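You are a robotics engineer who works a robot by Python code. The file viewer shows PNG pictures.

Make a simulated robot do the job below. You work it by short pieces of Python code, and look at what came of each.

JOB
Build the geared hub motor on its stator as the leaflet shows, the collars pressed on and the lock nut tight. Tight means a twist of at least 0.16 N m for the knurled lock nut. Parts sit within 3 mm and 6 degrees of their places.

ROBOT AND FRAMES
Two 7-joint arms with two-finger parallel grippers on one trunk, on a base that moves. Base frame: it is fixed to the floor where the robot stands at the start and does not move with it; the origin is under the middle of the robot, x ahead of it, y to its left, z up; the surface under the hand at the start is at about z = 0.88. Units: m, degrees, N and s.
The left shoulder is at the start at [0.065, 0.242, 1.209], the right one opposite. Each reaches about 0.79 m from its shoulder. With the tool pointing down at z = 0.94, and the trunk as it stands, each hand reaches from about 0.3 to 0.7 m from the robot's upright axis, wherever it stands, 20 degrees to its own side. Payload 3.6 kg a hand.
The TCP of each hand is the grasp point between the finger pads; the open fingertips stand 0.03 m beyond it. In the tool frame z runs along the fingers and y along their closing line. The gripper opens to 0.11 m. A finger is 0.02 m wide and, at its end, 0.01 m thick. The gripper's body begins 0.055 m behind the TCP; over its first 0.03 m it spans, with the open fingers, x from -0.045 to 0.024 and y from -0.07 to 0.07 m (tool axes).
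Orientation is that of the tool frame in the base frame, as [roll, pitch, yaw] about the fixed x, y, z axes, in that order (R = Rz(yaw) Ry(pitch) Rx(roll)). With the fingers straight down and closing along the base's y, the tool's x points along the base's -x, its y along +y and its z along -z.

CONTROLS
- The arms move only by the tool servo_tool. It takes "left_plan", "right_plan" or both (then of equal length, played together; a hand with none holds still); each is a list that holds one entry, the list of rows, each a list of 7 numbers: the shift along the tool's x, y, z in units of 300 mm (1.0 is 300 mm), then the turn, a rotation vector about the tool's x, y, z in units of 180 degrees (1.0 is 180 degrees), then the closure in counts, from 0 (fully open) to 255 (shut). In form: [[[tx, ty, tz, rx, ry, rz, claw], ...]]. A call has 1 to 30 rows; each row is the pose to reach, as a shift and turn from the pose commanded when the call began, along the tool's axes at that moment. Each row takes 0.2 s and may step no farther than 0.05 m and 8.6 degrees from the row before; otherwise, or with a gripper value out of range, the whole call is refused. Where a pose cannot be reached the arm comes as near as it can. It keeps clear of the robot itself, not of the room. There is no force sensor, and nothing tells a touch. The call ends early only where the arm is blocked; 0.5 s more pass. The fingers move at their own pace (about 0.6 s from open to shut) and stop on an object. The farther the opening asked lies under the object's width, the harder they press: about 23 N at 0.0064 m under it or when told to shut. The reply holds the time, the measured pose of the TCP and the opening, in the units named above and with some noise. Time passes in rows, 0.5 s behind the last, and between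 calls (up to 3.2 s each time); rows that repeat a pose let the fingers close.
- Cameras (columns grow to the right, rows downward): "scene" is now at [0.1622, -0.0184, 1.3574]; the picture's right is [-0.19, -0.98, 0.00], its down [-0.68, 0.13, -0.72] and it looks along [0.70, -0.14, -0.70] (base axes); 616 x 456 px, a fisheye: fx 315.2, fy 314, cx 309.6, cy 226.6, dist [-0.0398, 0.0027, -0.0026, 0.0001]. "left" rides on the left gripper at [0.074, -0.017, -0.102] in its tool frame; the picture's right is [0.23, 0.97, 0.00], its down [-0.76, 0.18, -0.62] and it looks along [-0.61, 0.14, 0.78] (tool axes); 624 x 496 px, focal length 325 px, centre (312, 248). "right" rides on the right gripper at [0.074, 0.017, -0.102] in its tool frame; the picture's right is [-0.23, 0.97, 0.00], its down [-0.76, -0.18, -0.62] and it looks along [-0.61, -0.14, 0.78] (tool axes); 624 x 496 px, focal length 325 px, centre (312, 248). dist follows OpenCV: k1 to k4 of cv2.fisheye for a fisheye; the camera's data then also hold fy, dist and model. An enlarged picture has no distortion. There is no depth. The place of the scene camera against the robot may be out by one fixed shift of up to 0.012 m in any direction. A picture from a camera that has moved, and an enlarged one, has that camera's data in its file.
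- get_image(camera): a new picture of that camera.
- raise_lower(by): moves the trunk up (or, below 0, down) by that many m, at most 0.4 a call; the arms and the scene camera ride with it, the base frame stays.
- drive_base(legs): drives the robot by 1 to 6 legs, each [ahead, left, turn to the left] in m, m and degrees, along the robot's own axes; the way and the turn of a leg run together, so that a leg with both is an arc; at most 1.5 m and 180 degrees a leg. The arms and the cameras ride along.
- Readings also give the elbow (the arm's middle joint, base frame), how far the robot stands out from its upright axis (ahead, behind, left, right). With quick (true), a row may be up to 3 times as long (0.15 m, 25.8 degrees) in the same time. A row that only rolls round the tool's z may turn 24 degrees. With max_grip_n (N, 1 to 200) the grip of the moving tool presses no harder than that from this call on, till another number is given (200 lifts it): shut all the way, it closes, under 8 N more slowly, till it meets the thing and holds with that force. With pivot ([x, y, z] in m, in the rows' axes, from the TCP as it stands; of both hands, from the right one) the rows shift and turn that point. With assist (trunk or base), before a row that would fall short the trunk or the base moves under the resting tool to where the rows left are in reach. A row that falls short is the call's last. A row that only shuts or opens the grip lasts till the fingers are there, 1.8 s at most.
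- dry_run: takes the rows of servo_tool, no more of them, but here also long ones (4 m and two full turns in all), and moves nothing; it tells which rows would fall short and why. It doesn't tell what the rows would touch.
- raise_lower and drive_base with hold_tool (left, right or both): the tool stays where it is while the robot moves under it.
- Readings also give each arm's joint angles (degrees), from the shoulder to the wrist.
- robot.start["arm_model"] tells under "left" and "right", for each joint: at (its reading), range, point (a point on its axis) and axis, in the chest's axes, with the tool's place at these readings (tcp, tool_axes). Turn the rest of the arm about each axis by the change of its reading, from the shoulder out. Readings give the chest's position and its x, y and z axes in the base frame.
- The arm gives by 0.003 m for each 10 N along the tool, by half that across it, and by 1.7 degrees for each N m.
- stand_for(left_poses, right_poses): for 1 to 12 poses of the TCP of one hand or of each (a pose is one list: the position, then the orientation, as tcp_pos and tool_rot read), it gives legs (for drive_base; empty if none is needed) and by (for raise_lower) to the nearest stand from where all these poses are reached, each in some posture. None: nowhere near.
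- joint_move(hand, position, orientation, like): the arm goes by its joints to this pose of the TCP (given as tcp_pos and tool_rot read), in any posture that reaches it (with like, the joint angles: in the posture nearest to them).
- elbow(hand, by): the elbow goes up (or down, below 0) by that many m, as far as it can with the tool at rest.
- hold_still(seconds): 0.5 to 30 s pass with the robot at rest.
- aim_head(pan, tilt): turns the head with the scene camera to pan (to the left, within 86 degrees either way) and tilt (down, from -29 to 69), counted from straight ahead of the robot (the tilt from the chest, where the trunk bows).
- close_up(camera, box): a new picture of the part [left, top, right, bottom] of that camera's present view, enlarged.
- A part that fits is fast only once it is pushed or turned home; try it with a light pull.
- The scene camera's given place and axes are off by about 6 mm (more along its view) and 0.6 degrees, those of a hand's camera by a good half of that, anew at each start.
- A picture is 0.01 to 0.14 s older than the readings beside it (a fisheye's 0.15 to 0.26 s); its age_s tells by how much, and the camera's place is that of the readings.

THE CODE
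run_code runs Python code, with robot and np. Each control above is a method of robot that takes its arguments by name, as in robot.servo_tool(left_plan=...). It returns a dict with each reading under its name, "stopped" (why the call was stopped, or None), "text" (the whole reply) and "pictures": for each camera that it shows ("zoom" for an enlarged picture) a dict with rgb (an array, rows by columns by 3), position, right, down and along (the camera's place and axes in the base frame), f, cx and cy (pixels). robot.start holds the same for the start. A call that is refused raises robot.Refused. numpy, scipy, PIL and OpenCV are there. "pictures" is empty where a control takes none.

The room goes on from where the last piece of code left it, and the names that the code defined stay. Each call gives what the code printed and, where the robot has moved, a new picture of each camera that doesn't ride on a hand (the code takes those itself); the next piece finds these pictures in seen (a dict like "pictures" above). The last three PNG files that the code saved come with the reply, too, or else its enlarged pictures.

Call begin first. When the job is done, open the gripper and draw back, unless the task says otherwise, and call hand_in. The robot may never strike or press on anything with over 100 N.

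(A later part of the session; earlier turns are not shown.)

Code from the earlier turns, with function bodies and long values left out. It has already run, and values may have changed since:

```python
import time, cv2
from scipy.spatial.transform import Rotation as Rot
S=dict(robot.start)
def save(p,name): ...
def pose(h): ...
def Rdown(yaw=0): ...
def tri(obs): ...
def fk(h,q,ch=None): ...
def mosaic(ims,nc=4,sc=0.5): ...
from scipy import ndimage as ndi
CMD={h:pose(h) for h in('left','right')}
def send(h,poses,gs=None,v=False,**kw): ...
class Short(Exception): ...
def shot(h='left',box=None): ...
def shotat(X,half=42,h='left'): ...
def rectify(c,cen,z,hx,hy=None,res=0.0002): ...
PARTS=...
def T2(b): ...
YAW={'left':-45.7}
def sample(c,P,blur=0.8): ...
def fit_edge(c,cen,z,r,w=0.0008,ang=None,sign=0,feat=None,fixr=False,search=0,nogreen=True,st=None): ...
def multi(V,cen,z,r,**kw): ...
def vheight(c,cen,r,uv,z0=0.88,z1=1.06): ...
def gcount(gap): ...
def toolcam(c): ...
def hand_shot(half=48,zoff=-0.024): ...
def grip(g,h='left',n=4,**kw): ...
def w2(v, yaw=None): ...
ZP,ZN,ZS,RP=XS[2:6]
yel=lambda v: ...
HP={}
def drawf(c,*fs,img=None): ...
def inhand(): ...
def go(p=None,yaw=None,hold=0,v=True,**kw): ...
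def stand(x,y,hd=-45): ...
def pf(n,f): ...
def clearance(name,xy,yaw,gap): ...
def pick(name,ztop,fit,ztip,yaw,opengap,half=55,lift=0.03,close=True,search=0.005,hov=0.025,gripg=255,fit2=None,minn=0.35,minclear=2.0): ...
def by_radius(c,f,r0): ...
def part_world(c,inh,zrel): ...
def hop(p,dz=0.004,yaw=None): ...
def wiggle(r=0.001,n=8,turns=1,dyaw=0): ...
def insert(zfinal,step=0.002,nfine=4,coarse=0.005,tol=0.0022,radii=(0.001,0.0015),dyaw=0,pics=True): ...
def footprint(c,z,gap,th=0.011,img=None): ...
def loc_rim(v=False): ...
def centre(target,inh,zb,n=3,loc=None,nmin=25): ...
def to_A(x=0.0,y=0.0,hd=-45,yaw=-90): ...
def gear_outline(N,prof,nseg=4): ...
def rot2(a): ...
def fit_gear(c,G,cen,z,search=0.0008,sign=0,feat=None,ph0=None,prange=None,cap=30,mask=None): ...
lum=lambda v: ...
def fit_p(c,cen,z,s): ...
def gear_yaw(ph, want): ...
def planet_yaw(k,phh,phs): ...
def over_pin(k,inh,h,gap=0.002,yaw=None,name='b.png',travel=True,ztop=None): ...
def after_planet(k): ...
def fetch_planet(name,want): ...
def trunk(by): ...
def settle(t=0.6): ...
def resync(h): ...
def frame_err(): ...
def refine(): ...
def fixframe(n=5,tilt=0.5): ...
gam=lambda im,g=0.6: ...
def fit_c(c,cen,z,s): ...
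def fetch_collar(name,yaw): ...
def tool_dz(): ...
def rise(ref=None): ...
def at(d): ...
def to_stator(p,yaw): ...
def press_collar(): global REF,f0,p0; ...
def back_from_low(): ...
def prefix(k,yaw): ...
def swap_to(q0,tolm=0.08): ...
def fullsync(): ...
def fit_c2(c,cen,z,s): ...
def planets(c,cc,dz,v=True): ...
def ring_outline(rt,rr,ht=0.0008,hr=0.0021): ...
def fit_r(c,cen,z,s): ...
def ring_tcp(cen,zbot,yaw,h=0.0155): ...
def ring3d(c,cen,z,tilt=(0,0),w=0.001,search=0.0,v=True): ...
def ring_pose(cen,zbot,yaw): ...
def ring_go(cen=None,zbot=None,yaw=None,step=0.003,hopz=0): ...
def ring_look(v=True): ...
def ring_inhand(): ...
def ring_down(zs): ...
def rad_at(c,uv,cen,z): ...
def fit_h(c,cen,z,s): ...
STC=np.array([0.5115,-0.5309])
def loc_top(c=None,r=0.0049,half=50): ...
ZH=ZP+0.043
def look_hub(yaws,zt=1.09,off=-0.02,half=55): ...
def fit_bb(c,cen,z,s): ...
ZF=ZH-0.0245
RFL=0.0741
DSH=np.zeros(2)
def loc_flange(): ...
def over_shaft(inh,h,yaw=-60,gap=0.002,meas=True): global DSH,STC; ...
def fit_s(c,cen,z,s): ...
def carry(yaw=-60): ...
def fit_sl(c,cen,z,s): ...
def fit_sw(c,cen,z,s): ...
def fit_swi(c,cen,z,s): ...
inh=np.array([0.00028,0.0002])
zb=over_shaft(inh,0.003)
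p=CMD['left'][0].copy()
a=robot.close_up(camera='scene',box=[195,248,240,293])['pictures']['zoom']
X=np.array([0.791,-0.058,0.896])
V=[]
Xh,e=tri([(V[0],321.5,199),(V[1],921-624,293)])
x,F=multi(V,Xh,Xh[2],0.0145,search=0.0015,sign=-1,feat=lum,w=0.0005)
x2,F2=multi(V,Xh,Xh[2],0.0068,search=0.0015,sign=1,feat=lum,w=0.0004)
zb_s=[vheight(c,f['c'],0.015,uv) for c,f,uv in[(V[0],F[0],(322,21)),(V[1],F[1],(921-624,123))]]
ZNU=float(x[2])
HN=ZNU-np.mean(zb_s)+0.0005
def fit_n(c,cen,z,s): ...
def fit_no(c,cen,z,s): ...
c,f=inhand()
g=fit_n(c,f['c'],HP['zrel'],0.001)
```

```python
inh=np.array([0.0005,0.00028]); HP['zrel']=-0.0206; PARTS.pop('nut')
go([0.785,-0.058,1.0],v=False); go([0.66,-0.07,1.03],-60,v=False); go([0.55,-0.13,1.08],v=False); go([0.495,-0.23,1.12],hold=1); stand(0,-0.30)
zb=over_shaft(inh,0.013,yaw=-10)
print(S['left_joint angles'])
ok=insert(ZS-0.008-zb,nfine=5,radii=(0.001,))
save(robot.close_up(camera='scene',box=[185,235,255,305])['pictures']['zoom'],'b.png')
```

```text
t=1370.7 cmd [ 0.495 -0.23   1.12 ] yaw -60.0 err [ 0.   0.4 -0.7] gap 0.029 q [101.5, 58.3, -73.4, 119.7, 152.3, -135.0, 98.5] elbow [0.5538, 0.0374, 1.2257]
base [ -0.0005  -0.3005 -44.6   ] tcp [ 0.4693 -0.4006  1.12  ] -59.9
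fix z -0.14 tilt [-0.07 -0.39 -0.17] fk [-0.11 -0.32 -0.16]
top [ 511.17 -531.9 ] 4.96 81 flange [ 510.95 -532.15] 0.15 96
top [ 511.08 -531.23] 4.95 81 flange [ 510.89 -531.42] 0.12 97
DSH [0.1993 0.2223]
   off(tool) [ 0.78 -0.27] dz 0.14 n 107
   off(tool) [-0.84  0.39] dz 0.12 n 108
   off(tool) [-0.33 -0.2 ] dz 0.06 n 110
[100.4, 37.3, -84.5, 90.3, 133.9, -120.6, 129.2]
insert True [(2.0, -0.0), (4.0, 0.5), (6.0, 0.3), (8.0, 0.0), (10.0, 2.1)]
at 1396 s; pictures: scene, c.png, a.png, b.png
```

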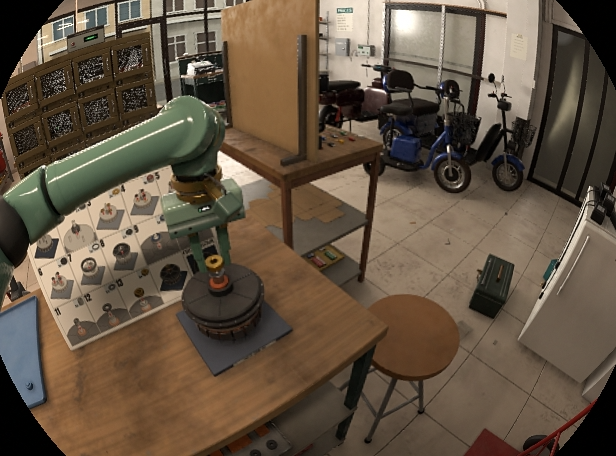

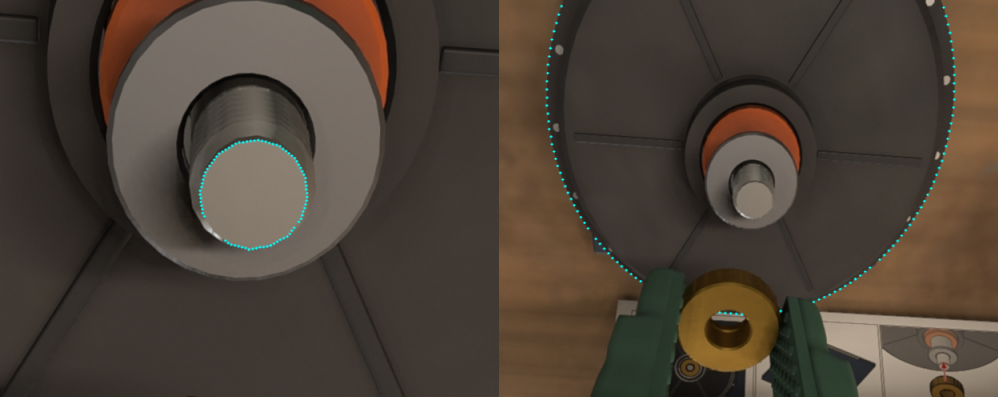

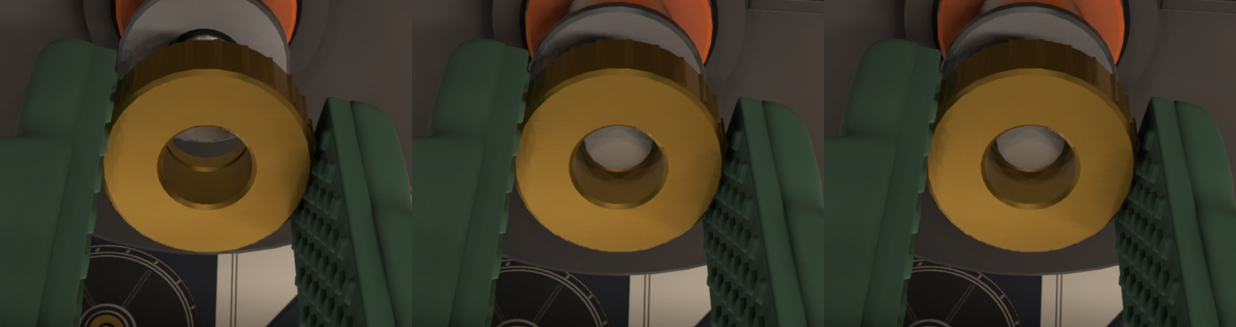

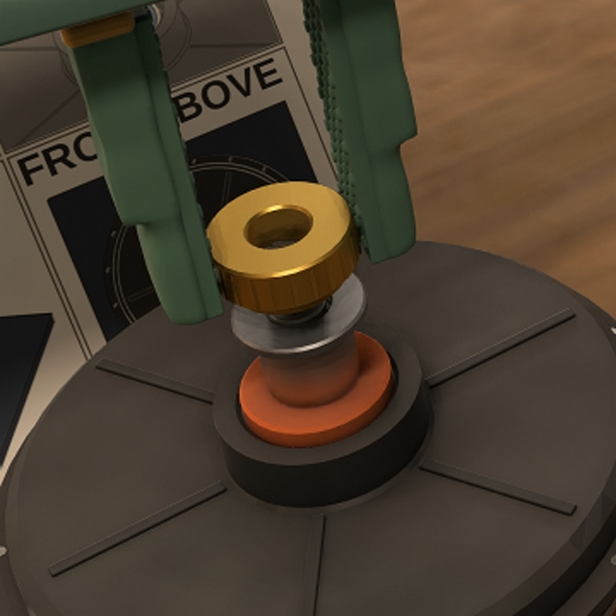

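```python
NC=CMD['left'][0][:2]+w2(inh)
def turn(y1,feed=0.0,astep=8.0,**kw):
    y0=YAW['left']; z0=CMD['left'][0][2]; n=int(np.ceil(abs(y1-y0)/astep)); L=[]
    for i in range(1,n+1):
        y=y0+(y1-y0)*i/n; L.append((y,np.r_[NC-w2(inh,y),z0-feed*(y0-y)/360]))
    while L:
        k=min(20,len(L)); r=send('left',[(p,Rdown(y)) for y,p in L[:k]],**kw); YAW['left']=L[k-1][0]; L=L[k:]
        if r['flags'] or r['stopped']: raise Short(str(r['flags']))
    settle(0.6)
def nut_state(tag=''):
    c=shotat([*STC,ZF],half=125); f=fit_edge(c,STC-DSH,ZF,RFL,w=0.0015,sign=1,feat=lum,search=0.004,ang=np.radians(np.arange(0,360,2.))); cc,z=by_radius(c,f,RFL)
    zt=CMD['left'][0][2]+(ZF-z); pm,Rmm=pose('left'); a=hand_shot(50,HP['zrel'])
    g=fit_n(toolcam(a),inh,HP['zrel'],0.0015)
    print(f"{tag} yaw {YAW['left']:.0f} cmd bottom {(CMD['left'][0][2]+zb-ZP)*1000:.1f} | seen {(zt+zb-ZP)*1000:.1f} (n {f['n']}) read {(pm[2]-0.0009+zb-ZP)*1000:.1f} | yaw lag {np.degrees(Rot.from_matrix(Rmm@CMD['left'][1].T).as_rotvec())[2]:.2f} | in hand {(g['c']*1000).round(2)} r {g['r']*1000:.2f} | gap {S['left_finger_gap']} J7 {S['left_joint angles'][6]}")
    return a
ims=[nut_state()]
for y in(-70,-130,-190):
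    turn(y,0.001); ims.append(nut_state())
save(mosaic(ims,2,0.8),'a.png')
```

```text
yaw -10 cmd bottom 75.8 | seen 77.6 (n 106) read 77.3 | yaw lag -0.10 | in hand [0.71 0.28] r 6.99 | gap 0.029 J7 128.8
 yaw -70 cmd bottom 75.6 | seen 77.4 (n 105) read 76.9 | yaw lag -0.00 | in hand [0.75 0.27] r 7.00 | gap 0.029 J7 76.9
 yaw -130 cmd bottom 75.5 | seen 77.1 (n 90) read 77.8 | yaw lag 0.10 | in hand [0.37 0.69] r 6.70 | gap 0.0289 J7 22.7
 yaw -190 cmd bottom 75.3 | seen 76.6 (n 102) read 77.4 | yaw lag -0.10 | in hand [0.8  0.32] r 7.02 | gap 0.0289 J7 -37.7
at 1404 s; pictures: scene, a.png
```

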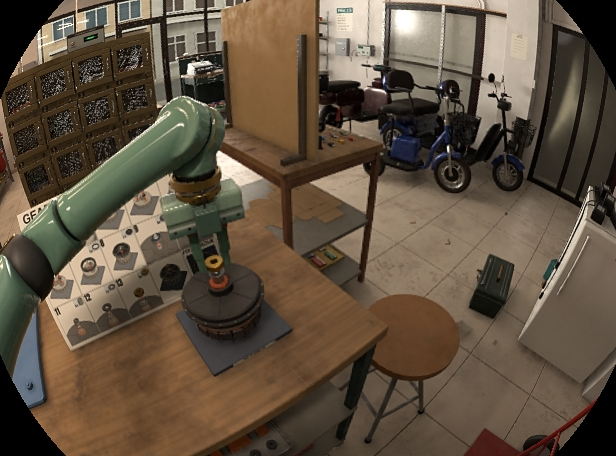

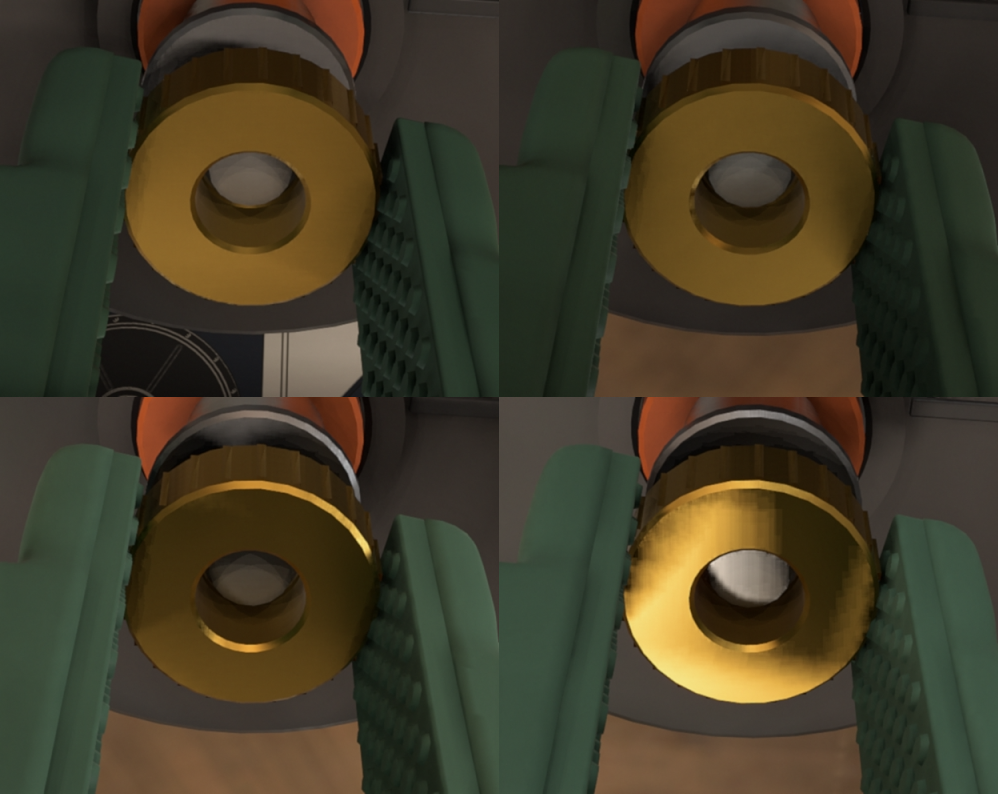

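```python
turn(-300,0.0015); ims=[nut_state()]
p=CMD['left'][0].copy(); go(p+[0,0,0.003],step=0.003,hold=1,v=False); ims.append(nut_state('pull'))
go(p+[0,0,0.001],step=0.003,hold=1,v=False)
save(mosaic(ims,2,0.8),'a.png')
```

```text
yaw -300 cmd bottom 74.8 | seen 76.1 (n 80) read 76.0 | yaw lag -0.20 | in hand [0.87 0.3 ] r 6.99 | gap 0.0289 J7 -147.0
pull yaw -300 cmd bottom 77.8 | seen 76.0 (n 82) read 76.0 | yaw lag -0.20 | in hand [0.87 0.32] r 6.99 | gap 0.0289 J7 -146.8
at 1410 s; pictures: scene, a.png
```

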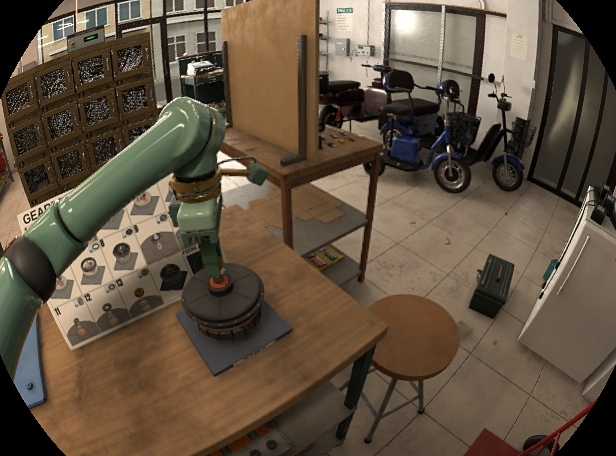

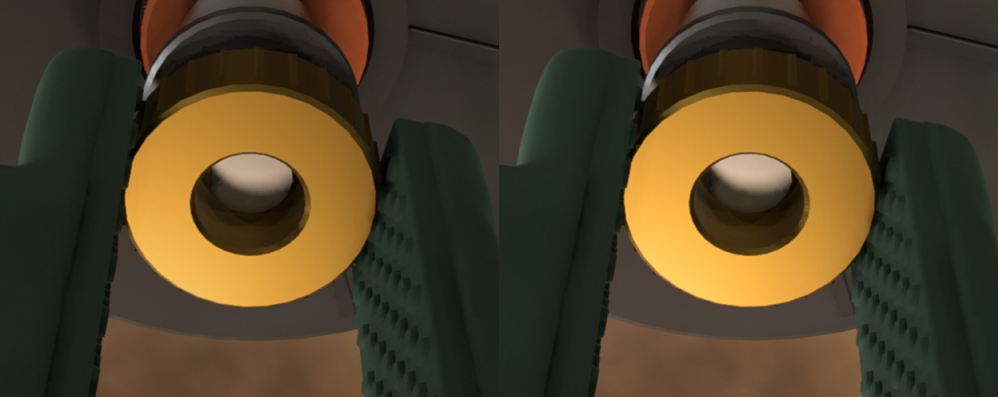

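```python
def knurl(a,cen=None,ztop=None):
    t=toolcam(a); cen=inh if cen is None else cen; ztop=HP['zrel'] if ztop is None else ztop
    ang=np.radians(np.arange(150,235,0.25)); zs=ztop-np.linspace(0.002,0.0085,14)
    P=np.stack([np.broadcast_to(cen[0]+0.0152*np.cos(ang)[:,None],(len(ang),14)),np.broadcast_to(cen[1]+0.0152*np.sin(ang)[:,None],(len(ang),14)),np.broadcast_to(zs[None],(len(ang),14))],-1)
    v,ok=sample(t,P); s=np.log(v.mean((1,2))+5); g=np.abs(np.gradient(ndi.gaussian_filter1d(s,1.5))); g=g-g.mean(); h=(g*np.hanning(len(g))*np.exp(-24j*ang)).sum()
    return round(float(-np.degrees(np.angle(h))/24%15),1),round(float(abs(h)/np.abs(g*np.hanning(len(g))).sum()),2)
NB=0.0760; PITCH=0.0019
def regrip(yaw,force,bottom):
    global NC,inh
    grip(gcount(0.042),max_grip_n=200); z=ZP+bottom-zb
    go(np.r_[NC,z],yaw,hold=1,v=False)
    for i in range(2):
        g=fit_no(toolcam(hand_shot(50,HP['zrel'])),[0,0],HP['zrel'],0.002); print('   nut at',(g['c']*1000).round(2),round(g['r']*1000,2),g['n'])
        if np.linalg.norm(g['c']-[0,0.0003])<0.0005 or g['n']<35: break
        NC=CMD['left'][0][:2]+w2(g['c']-[0,0.0003])*0.8; hop(np.r_[NC,z])
    NC=CMD['left'][0][:2].copy(); inh=np.array([0.0,0.0003]); NC=NC+w2(inh)
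    grip(255,n=6,max_grip_n=force); settle(0.5)
ims=[]
regrip(15,14,NB); a=nut_state(); print('knurl',knurl(a)); ims.append(a)
for y in(-90,-195,-300):
    turn(y,PITCH); a=nut_state(); print('knurl',knurl(a)); ims.append(a)
save(mosaic(ims,2,0.8),'a.png')
```

```text
gap 0.0418
   nut at [0.94 0.27] 15.09 72
   nut at [-0.47  0.52] 15.06 70
gap 0.0289
 yaw 15 cmd bottom 76.0 | seen 75.5 (n 96) read 75.5 | yaw lag -0.20 | in hand [0.58 0.36] r 7.03 | gap 0.0289 J7 134.0
knurl (10.2, 0.47)
 yaw -90 cmd bottom 75.4 | seen 75.0 (n 109) read 75.1 | yaw lag -0.40 | in hand [0.58 0.37] r 7.04 | gap 0.0289 J7 41.3
knurl (10.2, 0.62)
 yaw -195 cmd bottom 74.9 | seen 74.6 (n 95) read 74.7 | yaw lag -0.20 | in hand [0.74 0.19] r 6.85 | gap 0.0289 J7 -52.9
knurl (11.1, 0.6)
 yaw -300 cmd bottom 74.3 | seen 74.2 (n 79) read 74.6 | yaw lag -0.20 | in hand [0.53 0.34] r 7.01 | gap 0.0289 J7 -146.8
knurl (12.0, 0.61)
at 1438 s; pictures: scene, a.png
```

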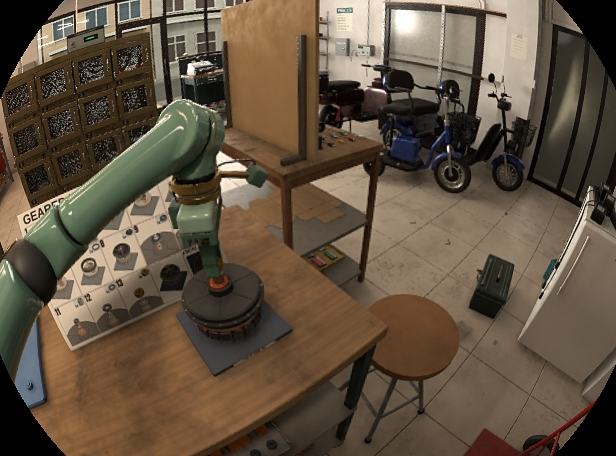

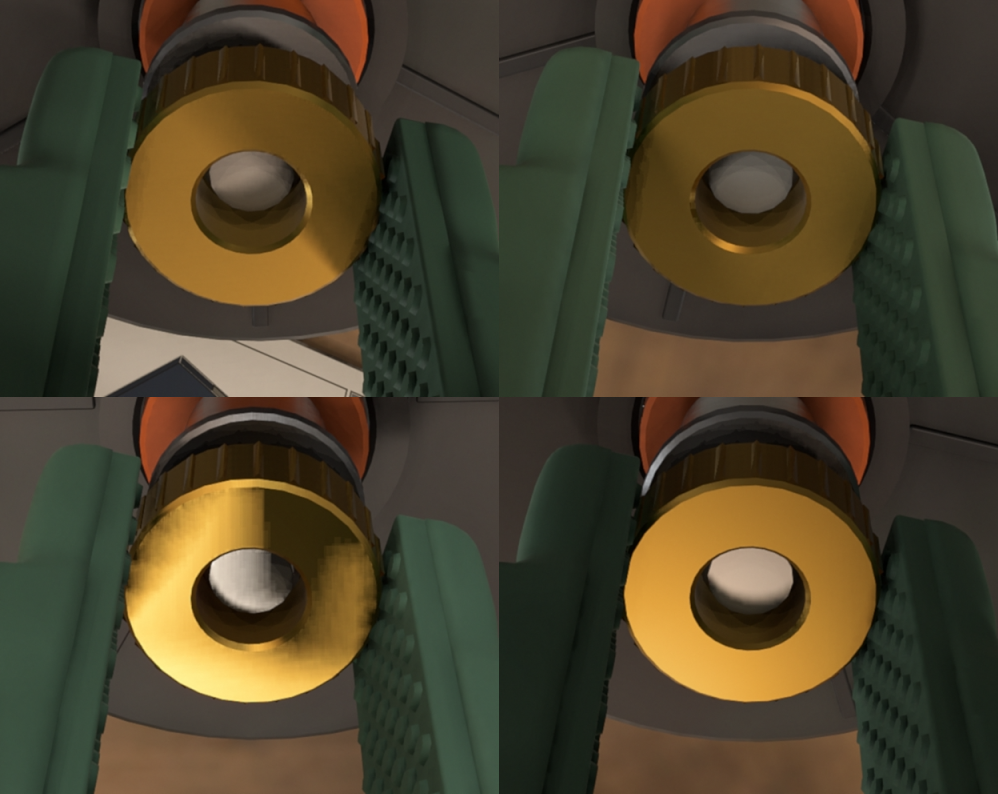

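```python
PITCH=0.0015; ims=[]
for b in(0.0747,0.0734):
    regrip(15,14,b); a=nut_state(); print('knurl',knurl(a))
    for y in(-90,-195,-300):
        turn(y,PITCH); a=nut_state(); print('knurl',knurl(a))
    ims.append(a)
save(mosaic(ims,2,0.8),'a.png')
save(robot.close_up(camera='scene',box=[185,235,255,305])['pictures']['zoom'],'b.png')
```

```text
gap 0.0422
   nut at [-0.1  -0.46] 14.94 71
   nut at [-0.06 -0.24] 14.98 73
gap 0.0289
 yaw 15 cmd bottom 74.7 | seen 74.0 (n 96) read 74.5 | yaw lag -0.10 | in hand [0.58 0.36] r 7.01 | gap 0.0289 J7 133.3
knurl (11.6, 0.45)
 yaw -90 cmd bottom 74.3 | seen 73.4 (n 100) read 74.3 | yaw lag -0.10 | in hand [0.04 0.46] r 6.58 | gap 0.0289 J7 40.7
knurl (10.8, 0.53)
 yaw -195 cmd bottom 73.8 | seen 73.0 (n 99) read 73.8 | yaw lag -0.00 | in hand [0.63 0.13] r 6.82 | gap 0.0289 J7 -53.7
knurl (11.1, 0.55)
 yaw -300 cmd bottom 73.4 | seen 72.5 (n 78) read 74.3 | yaw lag 0.10 | in hand [0.57 0.37] r 7.02 | gap 0.0289 J7 -146.4
knurl (11.8, 0.53)
gap 0.042
   nut at [0.34 0.09] 14.95 72
gap 0.0288
 yaw 15 cmd bottom 73.4 | seen 73.4 (n 96) read 73.1 | yaw lag -0.10 | in hand [0.73 0.24] r 6.97 | gap 0.0288 J7 133.1
knurl (12.4, 0.56)
 yaw -90 cmd bottom 73.0 | seen 72.8 (n 99) read 72.6 | yaw lag -0.10 | in hand [0.61 0.55] r 6.73 | gap 0.0288 J7 40.6
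knurl (11.8, 0.6)
 yaw -195 cmd bottom 72.5 | seen 72.4 (n 100) read 73.7 | yaw lag -0.20 | in hand [ 0.68 -0.02] r 6.75 | gap 0.0288 J7 -54.2
knurl (12.6, 0.61)
 yaw -300 cmd bottom 72.1 | seen 71.8 (n 74) read 72.6 | yaw lag -0.10 | in hand [0.64 0.22] r 6.96 | gap 0.0288 J7 -146.2
knurl (13.2, 0.61)
at 1490 s; pictures: scene, a.png, b.png
```

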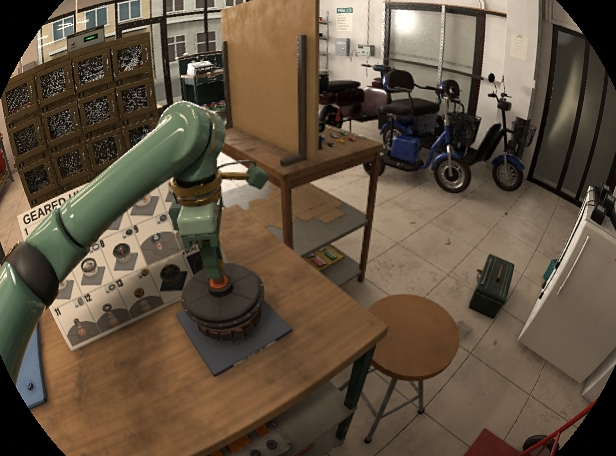

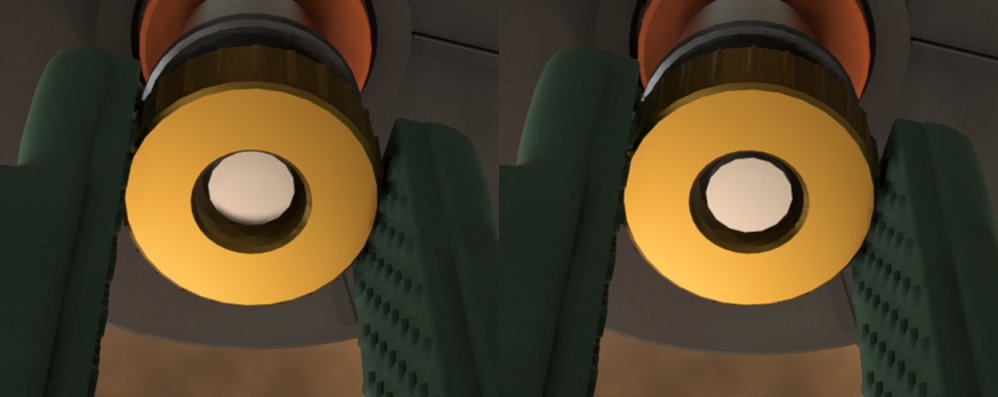

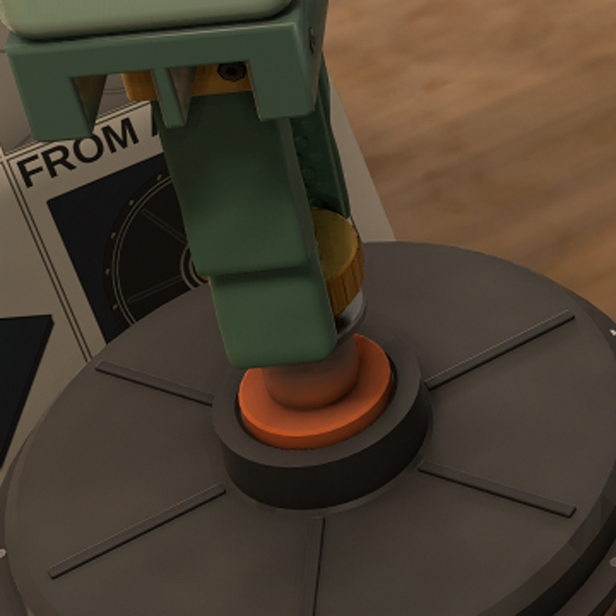

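```python
def step_turn(yend,st=22.5,thr=2.6):
    a=hand_shot(50,HP['zrel']); k0=knurl(a)[0]; log=[(round(YAW['left'],1),k0)]
    while YAW['left']-st>=yend-1e-6:
        turn(YAW['left']-st,PITCH); a=hand_shot(50,HP['zrel']); k,q=knurl(a); d=(k-k0+7.5)%15-7.5; log.append((round(YAW['left'],1),k,q)); k0=k
        if abs(d)>thr: print('SLIP',log); return True,a
    print(log); return False,a
regrip(15,14,0.0720); nut_state()
sl,a=step_turn(-300); a=nut_state(); save(a,'a.png')
```

```text
gap 0.042
   nut at [ 0.17 -0.43] 14.89 69
   nut at [ 0.51 -0.15] 14.96 71
gap 0.0292
 yaw 15 cmd bottom 72.0 | seen 71.7 (n 90) read 72.2 | yaw lag -0.30 | in hand [0.63 0.21] r 6.85 | gap 0.0292 J7 133.2
SLIP [(np.float64(15.0), 12.5), (np.float64(-7.5), 12.9, 0.41), (np.float64(-30.0), 12.8, 0.47), (np.float64(-52.5), 12.8, 0.47), (np.float64(-75.0), 12.6, 0.52), (np.float64(-97.5), 12.8, 0.5), (np.float64(-120.0), 12.3, 0.48), (np.float64(-142.5), 11.9, 0.49), (np.float64(-165.0), 12.0, 0.49), (np.float64(-187.5), 1.3, 0.48)]
 yaw -188 cmd bottom 71.2 | seen 71.0 (n 100) read 70.6 | yaw lag 0.50 | in hand [0.23 0.23] r 6.97 | gap 0.0288 J7 -45.9
at 1520 s; pictures: scene, a.png
```

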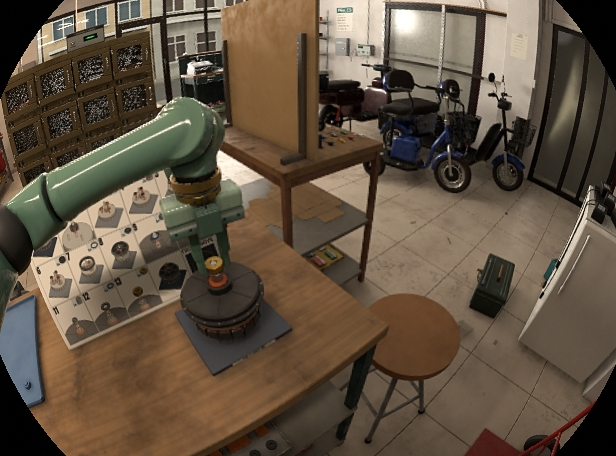

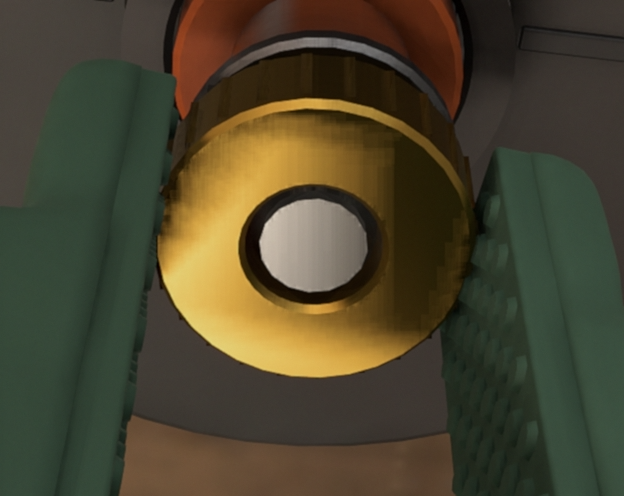

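```python
def torque_pics():
    return dict(c=shot(box=[130,0,490,286]),q=np.array(S['left_joint angles']),R=pose('left')[1],fkR=fk('left',S['left_joint angles'])[1])
def yaw_between(A,B,show=None):
    ca,cb=toolcam(A['c']),toolcam(B['c']); zc=ZH-0.0132-CMD['left'][0][2]; res=0.0003; out=[]
    ia,ib=[cv2.GaussianBlur(cv2.cvtColor(rectify(c,(0,0),zc,0.085,0.085,res),cv2.COLOR_RGB2GRAY).astype(np.float32),(0,0),1.0) for c in(ca,cb)]
    n=ia.shape[0]; X=0.085-(np.arange(n)+0.5)*res; XX,YY=np.meshgrid(X,X,indexing='ij'); rr=np.hypot(XX,YY)
    ra,rb=rectify(ca,(0,0),zc,0.085,0.085,res).astype(float),rectify(cb,(0,0),zc,0.085,0.085,res).astype(float)
    bad=lambda v:((v[...,1]>v[...,0]*1.05)&(v[...,1]>v[...,2]*1.05))|(v.sum(2)<3)
    m=(rr>0.028)&(rr<0.084)&~ndi.binary_dilation(bad(ra)|bad(rb),iterations=14)
    hp=lambda i:(lambda l:l-cv2.GaussianBlur(l,(0,0),5))(np.log(i+8))
    W=np.eye(2,3,dtype=np.float32); cc_,W=cv2.findTransformECC(hp(ia),hp(ib),W,cv2.MOTION_EUCLIDEAN,(3,200,1e-7),m.astype(np.uint8),1)
    ang=np.degrees(np.arctan2(W[1,0],W[0,0]))
    print(f"picture turn {ang:.3f} deg (ecc {cc_:.2f}) | reading {np.degrees(Rot.from_matrix(B['R']@A['R'].T).as_rotvec()).round(2)} | joints {np.degrees(Rot.from_matrix(B['fkR']@A['fkR'].T).as_rotvec()).round(2)} dq {(B['q']-A['q']).round(1)} -> {abs(ang)/1.7:.2f} N m")
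    if show: save(np.hstack([gam(ra*m[...,None]),gam(rb*m[...,None])]),show)
    return ang
A=torque_pics(); grip(gcount(0.042),max_grip_n=200); settle(1.0); B=torque_pics(); yaw_between(A,B,'a.png')
save(robot.close_up(camera='scene',box=[160,235,300,375])['pictures']['zoom'],'b.png')
```

```text
gap 0.042
picture turn -0.275 deg (ecc 0.95) | reading [ 0.01  0.1  -0.6 ] | joints [ 0.02  0.01 -0.52] dq [ 0.  -0.1  0.1 -0.2  0.1 -0.2 -0.5] -> 0.16 N m
at 1522 s; pictures: scene, a.png, b.png
```

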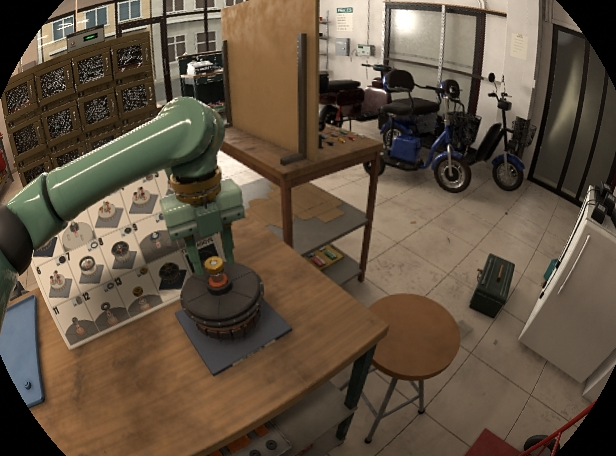

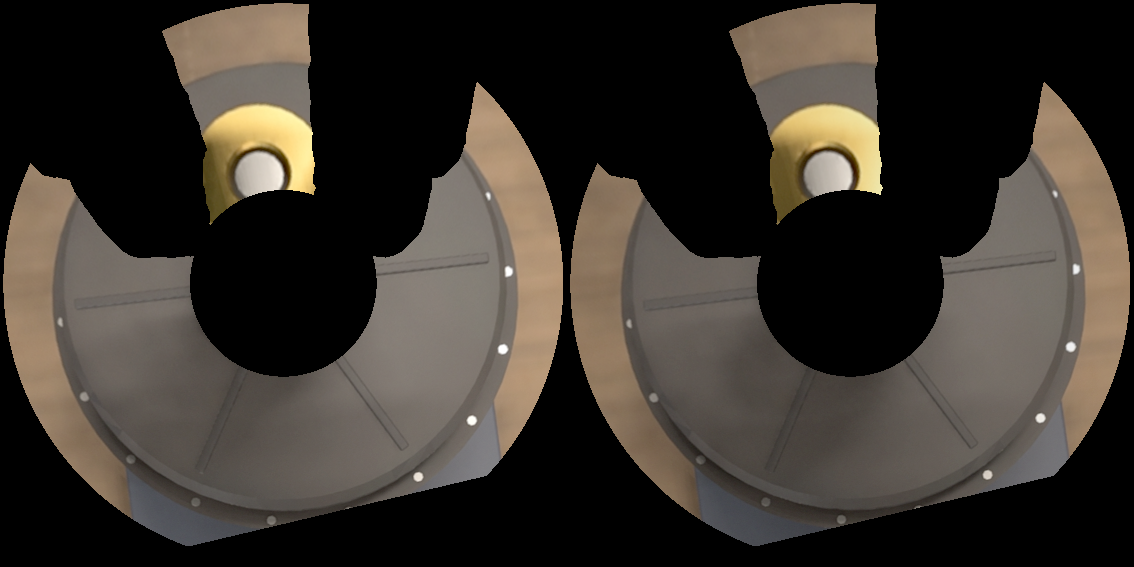

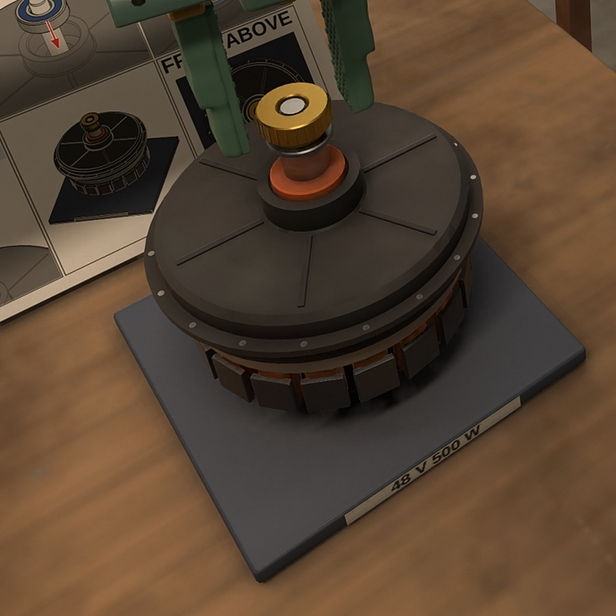

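```python
def dots(A):
    c=toolcam(A['c']); zc=ZF-CMD['left'][0][2]; res=0.0002; im=cv2.cvtColor(rectify(c,(0,0),zc,0.08,0.08,res),cv2.COLOR_RGB2GRAY).astype(np.float32)
    n=im.shape[0]; X=0.08-(np.arange(n)+0.5)*res; XX,YY=np.meshgrid(X,X,indexing='ij'); rr=np.hypot(XX,YY)
    th=cv2.morphologyEx(cv2.GaussianBlur(im,(0,0),1),cv2.MORPH_TOPHAT,cv2.getStructuringElement(cv2.MORPH_ELLIPSE,(23,23)))
    lab,k=ndi.label((th>12)&(rr>0.0685)&(rr<0.0735)&(XX<0.02)); P=[]
    for i in range(1,k+1):
        m=lab==i
        if 90<m.sum()<330 and np.ptp(XX[m])<0.0042 and np.ptp(YY[m])<0.0042:
            w=np.clip(th-0.4*th[m].max(),0,0.25*th[m].max())*ndi.binary_dilation(m,iterations=2); P.append([(w*XX).sum()/w.sum(),(w*YY).sum()/w.sum()])
    return np.array(P)
def twist(A,B):
    Pa,Pb=dots(A),dots(B); D=np.linalg.norm(Pa[:,None]-Pb[None],axis=2); i=np.where(D.min(1)<0.003)[0]; Pa,Pb=Pa[i],Pb[D.argmin(1)[i]]
    a,b=Pa-Pa.mean(0),Pb-Pb.mean(0); ang=np.degrees(np.arctan2((a[:,0]*b[:,1]-a[:,1]*b[:,0]).sum(),(a*b).sum()))
    print(f"dots {len(i)}: turn {ang:.3f} deg -> {abs(ang)/1.7:.2f} N m | joints {np.degrees(Rot.from_matrix(B['fkR']@A['fkR'].T).as_rotvec())[2]:.2f} | resid mm {np.abs(b-a@rot2(ang).T).max()*1000:.2f}")
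twist(A,B)
a0=hand_shot(50,HP['zrel']); y0=YAW['left']; print('knurl free',knurl(a0))
grip(255,n=6,max_grip_n=14); settle(0.5)
for i in range(3): turn(YAW['left']-3,0,astep=1.5); print(round(YAW['left'],1),knurl(hand_shot(50,HP['zrel'])))
A2=torque_pics(); grip(gcount(0.042),max_grip_n=200); settle(1.0); B2=torque_pics(); twist(A2,B2)
turn(y0); a1=hand_shot(50,HP['zrel']); print('knurl free',knurl(a1)); save(mosaic([gam(a0),gam(a1)],2,1),'a.png')
```

```text
dots 9: turn 0.492 deg -> 0.29 N m | joints -0.52 | resid mm 0.18
knurl free (3.3, 0.5)
gap 0.0285
-190.5 (4.8, 0.5)
-193.5 (8.0, 0.51)
-196.5 (11.5, 0.53)
gap 0.0422
dots 7: turn 0.010 deg -> 0.01 N m | joints -0.02 | resid mm 0.51
knurl free (5.3, 0.49)
at 1533 s; pictures: scene, a.png
```

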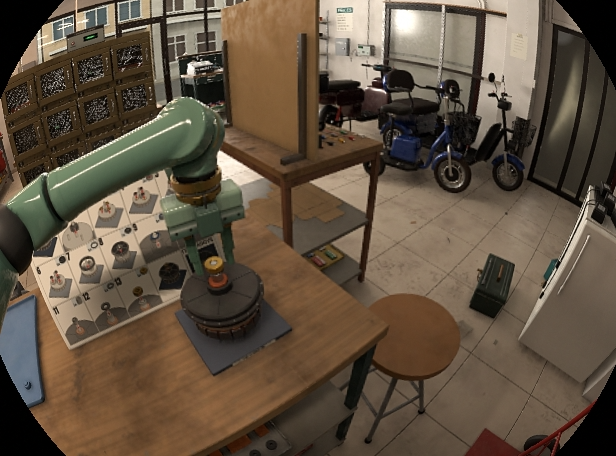

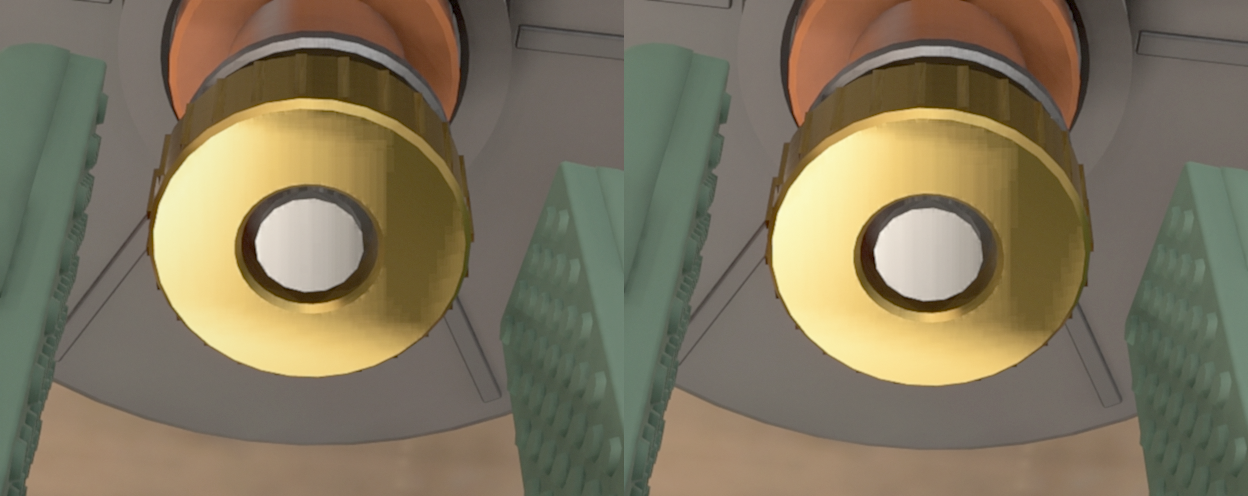

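```python
regrip(YAW['left'],16,0.0712)
A0=torque_pics()
def lag():
    v=[]
    for i in range(3):
        settle(0.5); pm,Rmm=pose('left'); v.append(np.degrees(Rot.from_matrix(Rmm@CMD['left'][1].T).as_rotvec())[2])
    return np.round(v,2), S['left_joint angles']
print('gripped',lag())
a=nut_state('before'); print(knurl(a))
turn(YAW['left']-8,0)
print('8',lag()); a=nut_state('8'); print(knurl(a))
turn(YAW['left']-8,0)
A=torque_pics()
print('16',lag()); a=nut_state('16'); print(knurl(a))
A2=torque_pics()
grip(gcount(0.042),max_grip_n=200); settle(1); B=torque_pics(); print('rel',lag())
twist(A,B); twist(A2,B)
a=hand_shot(50,HP['zrel']); print(knurl(a))
```

```text
gap 0.0422
   nut at [ 1.22 -0.41] 14.97 63
   nut at [-0.55 -0.03] 14.89 65
gap 0.029
gripped (array([0.1, 0.1, 0.1]), [96.7, 37.3, -80.5, 91.3, 132.1, -123.0, -46.4])
before yaw -188 cmd bottom 71.2 | seen 70.6 (n 100) read 71.6 | yaw lag 0.10 | in hand [0.19 0.27] r 6.97 | gap 0.0289 J7 -46.4
(1.6, 0.53)
8 (array([0., 0., 0.]), [95.6, 37.2, -78.9, 91.3, 132.1, -124.5, -53.6])
8 yaw -196 cmd bottom 71.2 | seen 70.6 (n 100) read 71.6 | yaw lag 0.00 | in hand [0.67 0.11] r 6.84 | gap 0.029 J7 -53.6
(10.1, 0.56)
16 (array([0.2, 0.2, 0.2]), [94.6, 37.1, -77.4, 91.5, 132.2, -125.9, -60.3])
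16 yaw -204 cmd bottom 71.2 | seen 70.5 (n 95) read 70.3 | yaw lag 0.20 | in hand [-0.55  0.3 ] r 6.99 | gap 0.0289 J7 -60.3
(2.1, 0.54)
gap 0.042
rel (array([0.2, 0.2, 0.2]), [94.5, 37.2, -77.4, 91.5, 132.1, -125.9, -60.4])
dots 8: turn 0.032 deg -> 0.02 N m | joints 0.02 | resid mm 0.17
dots 8: turn 0.004 deg -> 0.00 N m | joints 0.02 | resid mm 0.17
(0.0, 0.55)
at 1551 s; pictures: scene, 2314_zoom.png, 2317_zoom.png, 2321_zoom.png
```

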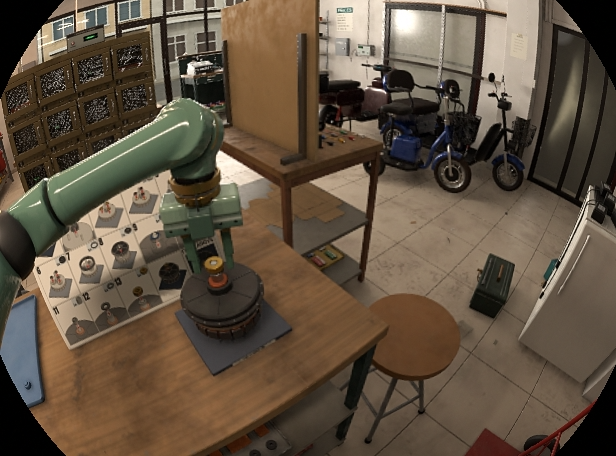

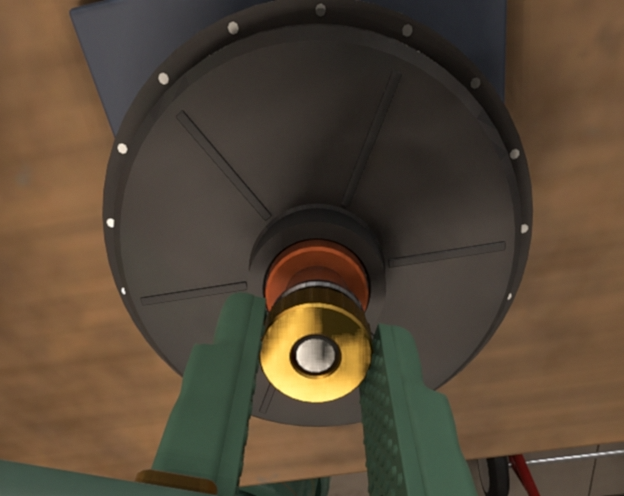

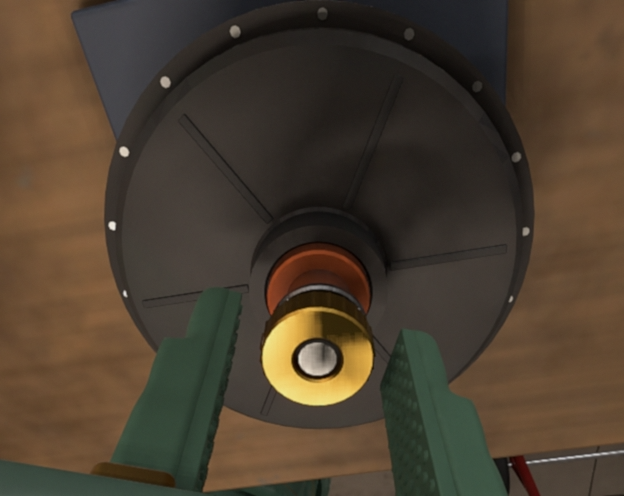

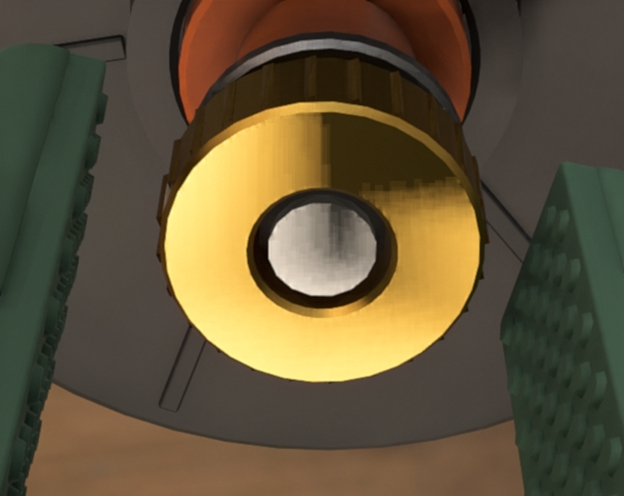

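```python
def lagnow():
    pm,Rmm=pose('left'); Rf=fk('left',S['left_joint angles'])[1]
    return round(np.degrees(Rot.from_matrix(Rmm@CMD['left'][1].T).as_rotvec())[2],2), round(np.degrees(Rot.from_matrix(Rf@CMD['left'][1].T).as_rotvec())[2],2)
def stepturn(d,n=3):
    y0=YAW['left']; z0=CMD['left'][0][2]
    L=[(np.r_[NC-w2(inh,y0+d*i/n),z0],Rdown(y0+d*i/n)) for i in range(1,n+1)]
    r=send('left',L); YAW['left']=y0+d; t0=S['time_s']; l0=lagnow(); settle(0.5); t1=S['time_s']; l1=lagnow(); settle(1.0); l2=lagnow()
    print(f"yaw {YAW['left']:.1f} gap {S['left_finger_gap']} lag now {l0} +{t1-t0:.1f}s {l1} later {l2}")
turn(-150,0)
for i in range(5): stepturn(-9)
turn(-150,0)
```

```text
yaw -159.0 gap 0.042 lag now (np.float64(0.0), np.float64(-0.02)) +0.5s (np.float64(0.0), np.float64(0.18)) later (np.float64(0.1), np.float64(0.18))
yaw -168.0 gap 0.042 lag now (np.float64(0.0), np.float64(-0.09)) +0.5s (np.float64(0.0), np.float64(0.01)) later (np.float64(0.1), np.float64(0.01))
yaw -177.0 gap 0.042 lag now (np.float64(0.0), np.float64(0.06)) +0.5s (np.float64(0.1), np.float64(0.12)) later (np.float64(0.1), np.float64(0.16))
yaw -186.0 gap 0.042 lag now (np.float64(0.0), np.float64(0.13)) +0.5s (np.float64(0.1), np.float64(0.13)) later (np.float64(0.1), np.float64(0.23))
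yaw -195.0 gap 0.042 lag now (np.float64(0.2), np.float64(0.32)) +0.5s (np.float64(0.3), np.float64(0.23)) later (np.float64(0.3), np.float64(0.23))
at 1568 s; pictures: scene
```

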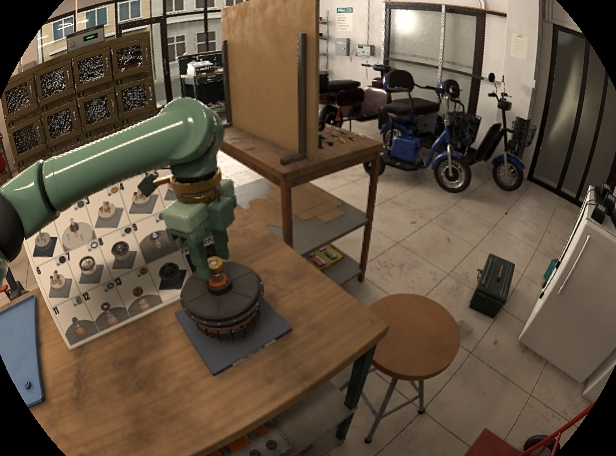

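```python
regrip(-150,16,0.0712)
print('start',lagnow(), knurl(hand_shot(50,HP['zrel'])))
for i in range(5):
    stepturn(-9); print('    knurl',knurl(hand_shot(50,HP['zrel'])))
```

```text
gap 0.042
   nut at [0.1  0.26] 14.99 66
gap 0.0291
start (np.float64(-0.1), np.float64(-0.22)) (8.9, 0.49)
yaw -159.0 gap 0.0288 lag now (np.float64(0.3), np.float64(0.32)) +0.5s (np.float64(0.3), np.float64(0.27)) later (np.float64(0.3), np.float64(0.32))
    knurl (1.4, 0.4)
yaw -168.0 gap 0.0289 lag now (np.float64(0.1), np.float64(0.14)) +0.5s (np.float64(0.1), np.float64(0.15)) later (np.float64(0.1), np.float64(0.15))
    knurl (9.1, 0.54)
yaw -177.0 gap 0.0292 lag now (np.float64(0.3), np.float64(0.35)) +0.5s (np.float64(0.1), np.float64(0.16)) later (np.float64(0.1), np.float64(0.16))
    knurl (3.6, 0.44)
yaw -186.0 gap 0.029 lag now (np.float64(0.1), np.float64(0.11)) +0.5s (np.float64(0.1), np.float64(0.1)) later (np.float64(0.1), np.float64(0.1))
    knurl (12.1, 0.51)
yaw -195.0 gap 0.0293 lag now (np.float64(0.2), np.float64(0.17)) +0.5s (np.float64(0.2), np.float64(0.17)) later (np.float64(0.1), np.float64(0.17))
    knurl (6.8, 0.55)
at 1585 s; pictures: scene, 2361_zoom.png, 2365_zoom.png, 2369_zoom.png
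```

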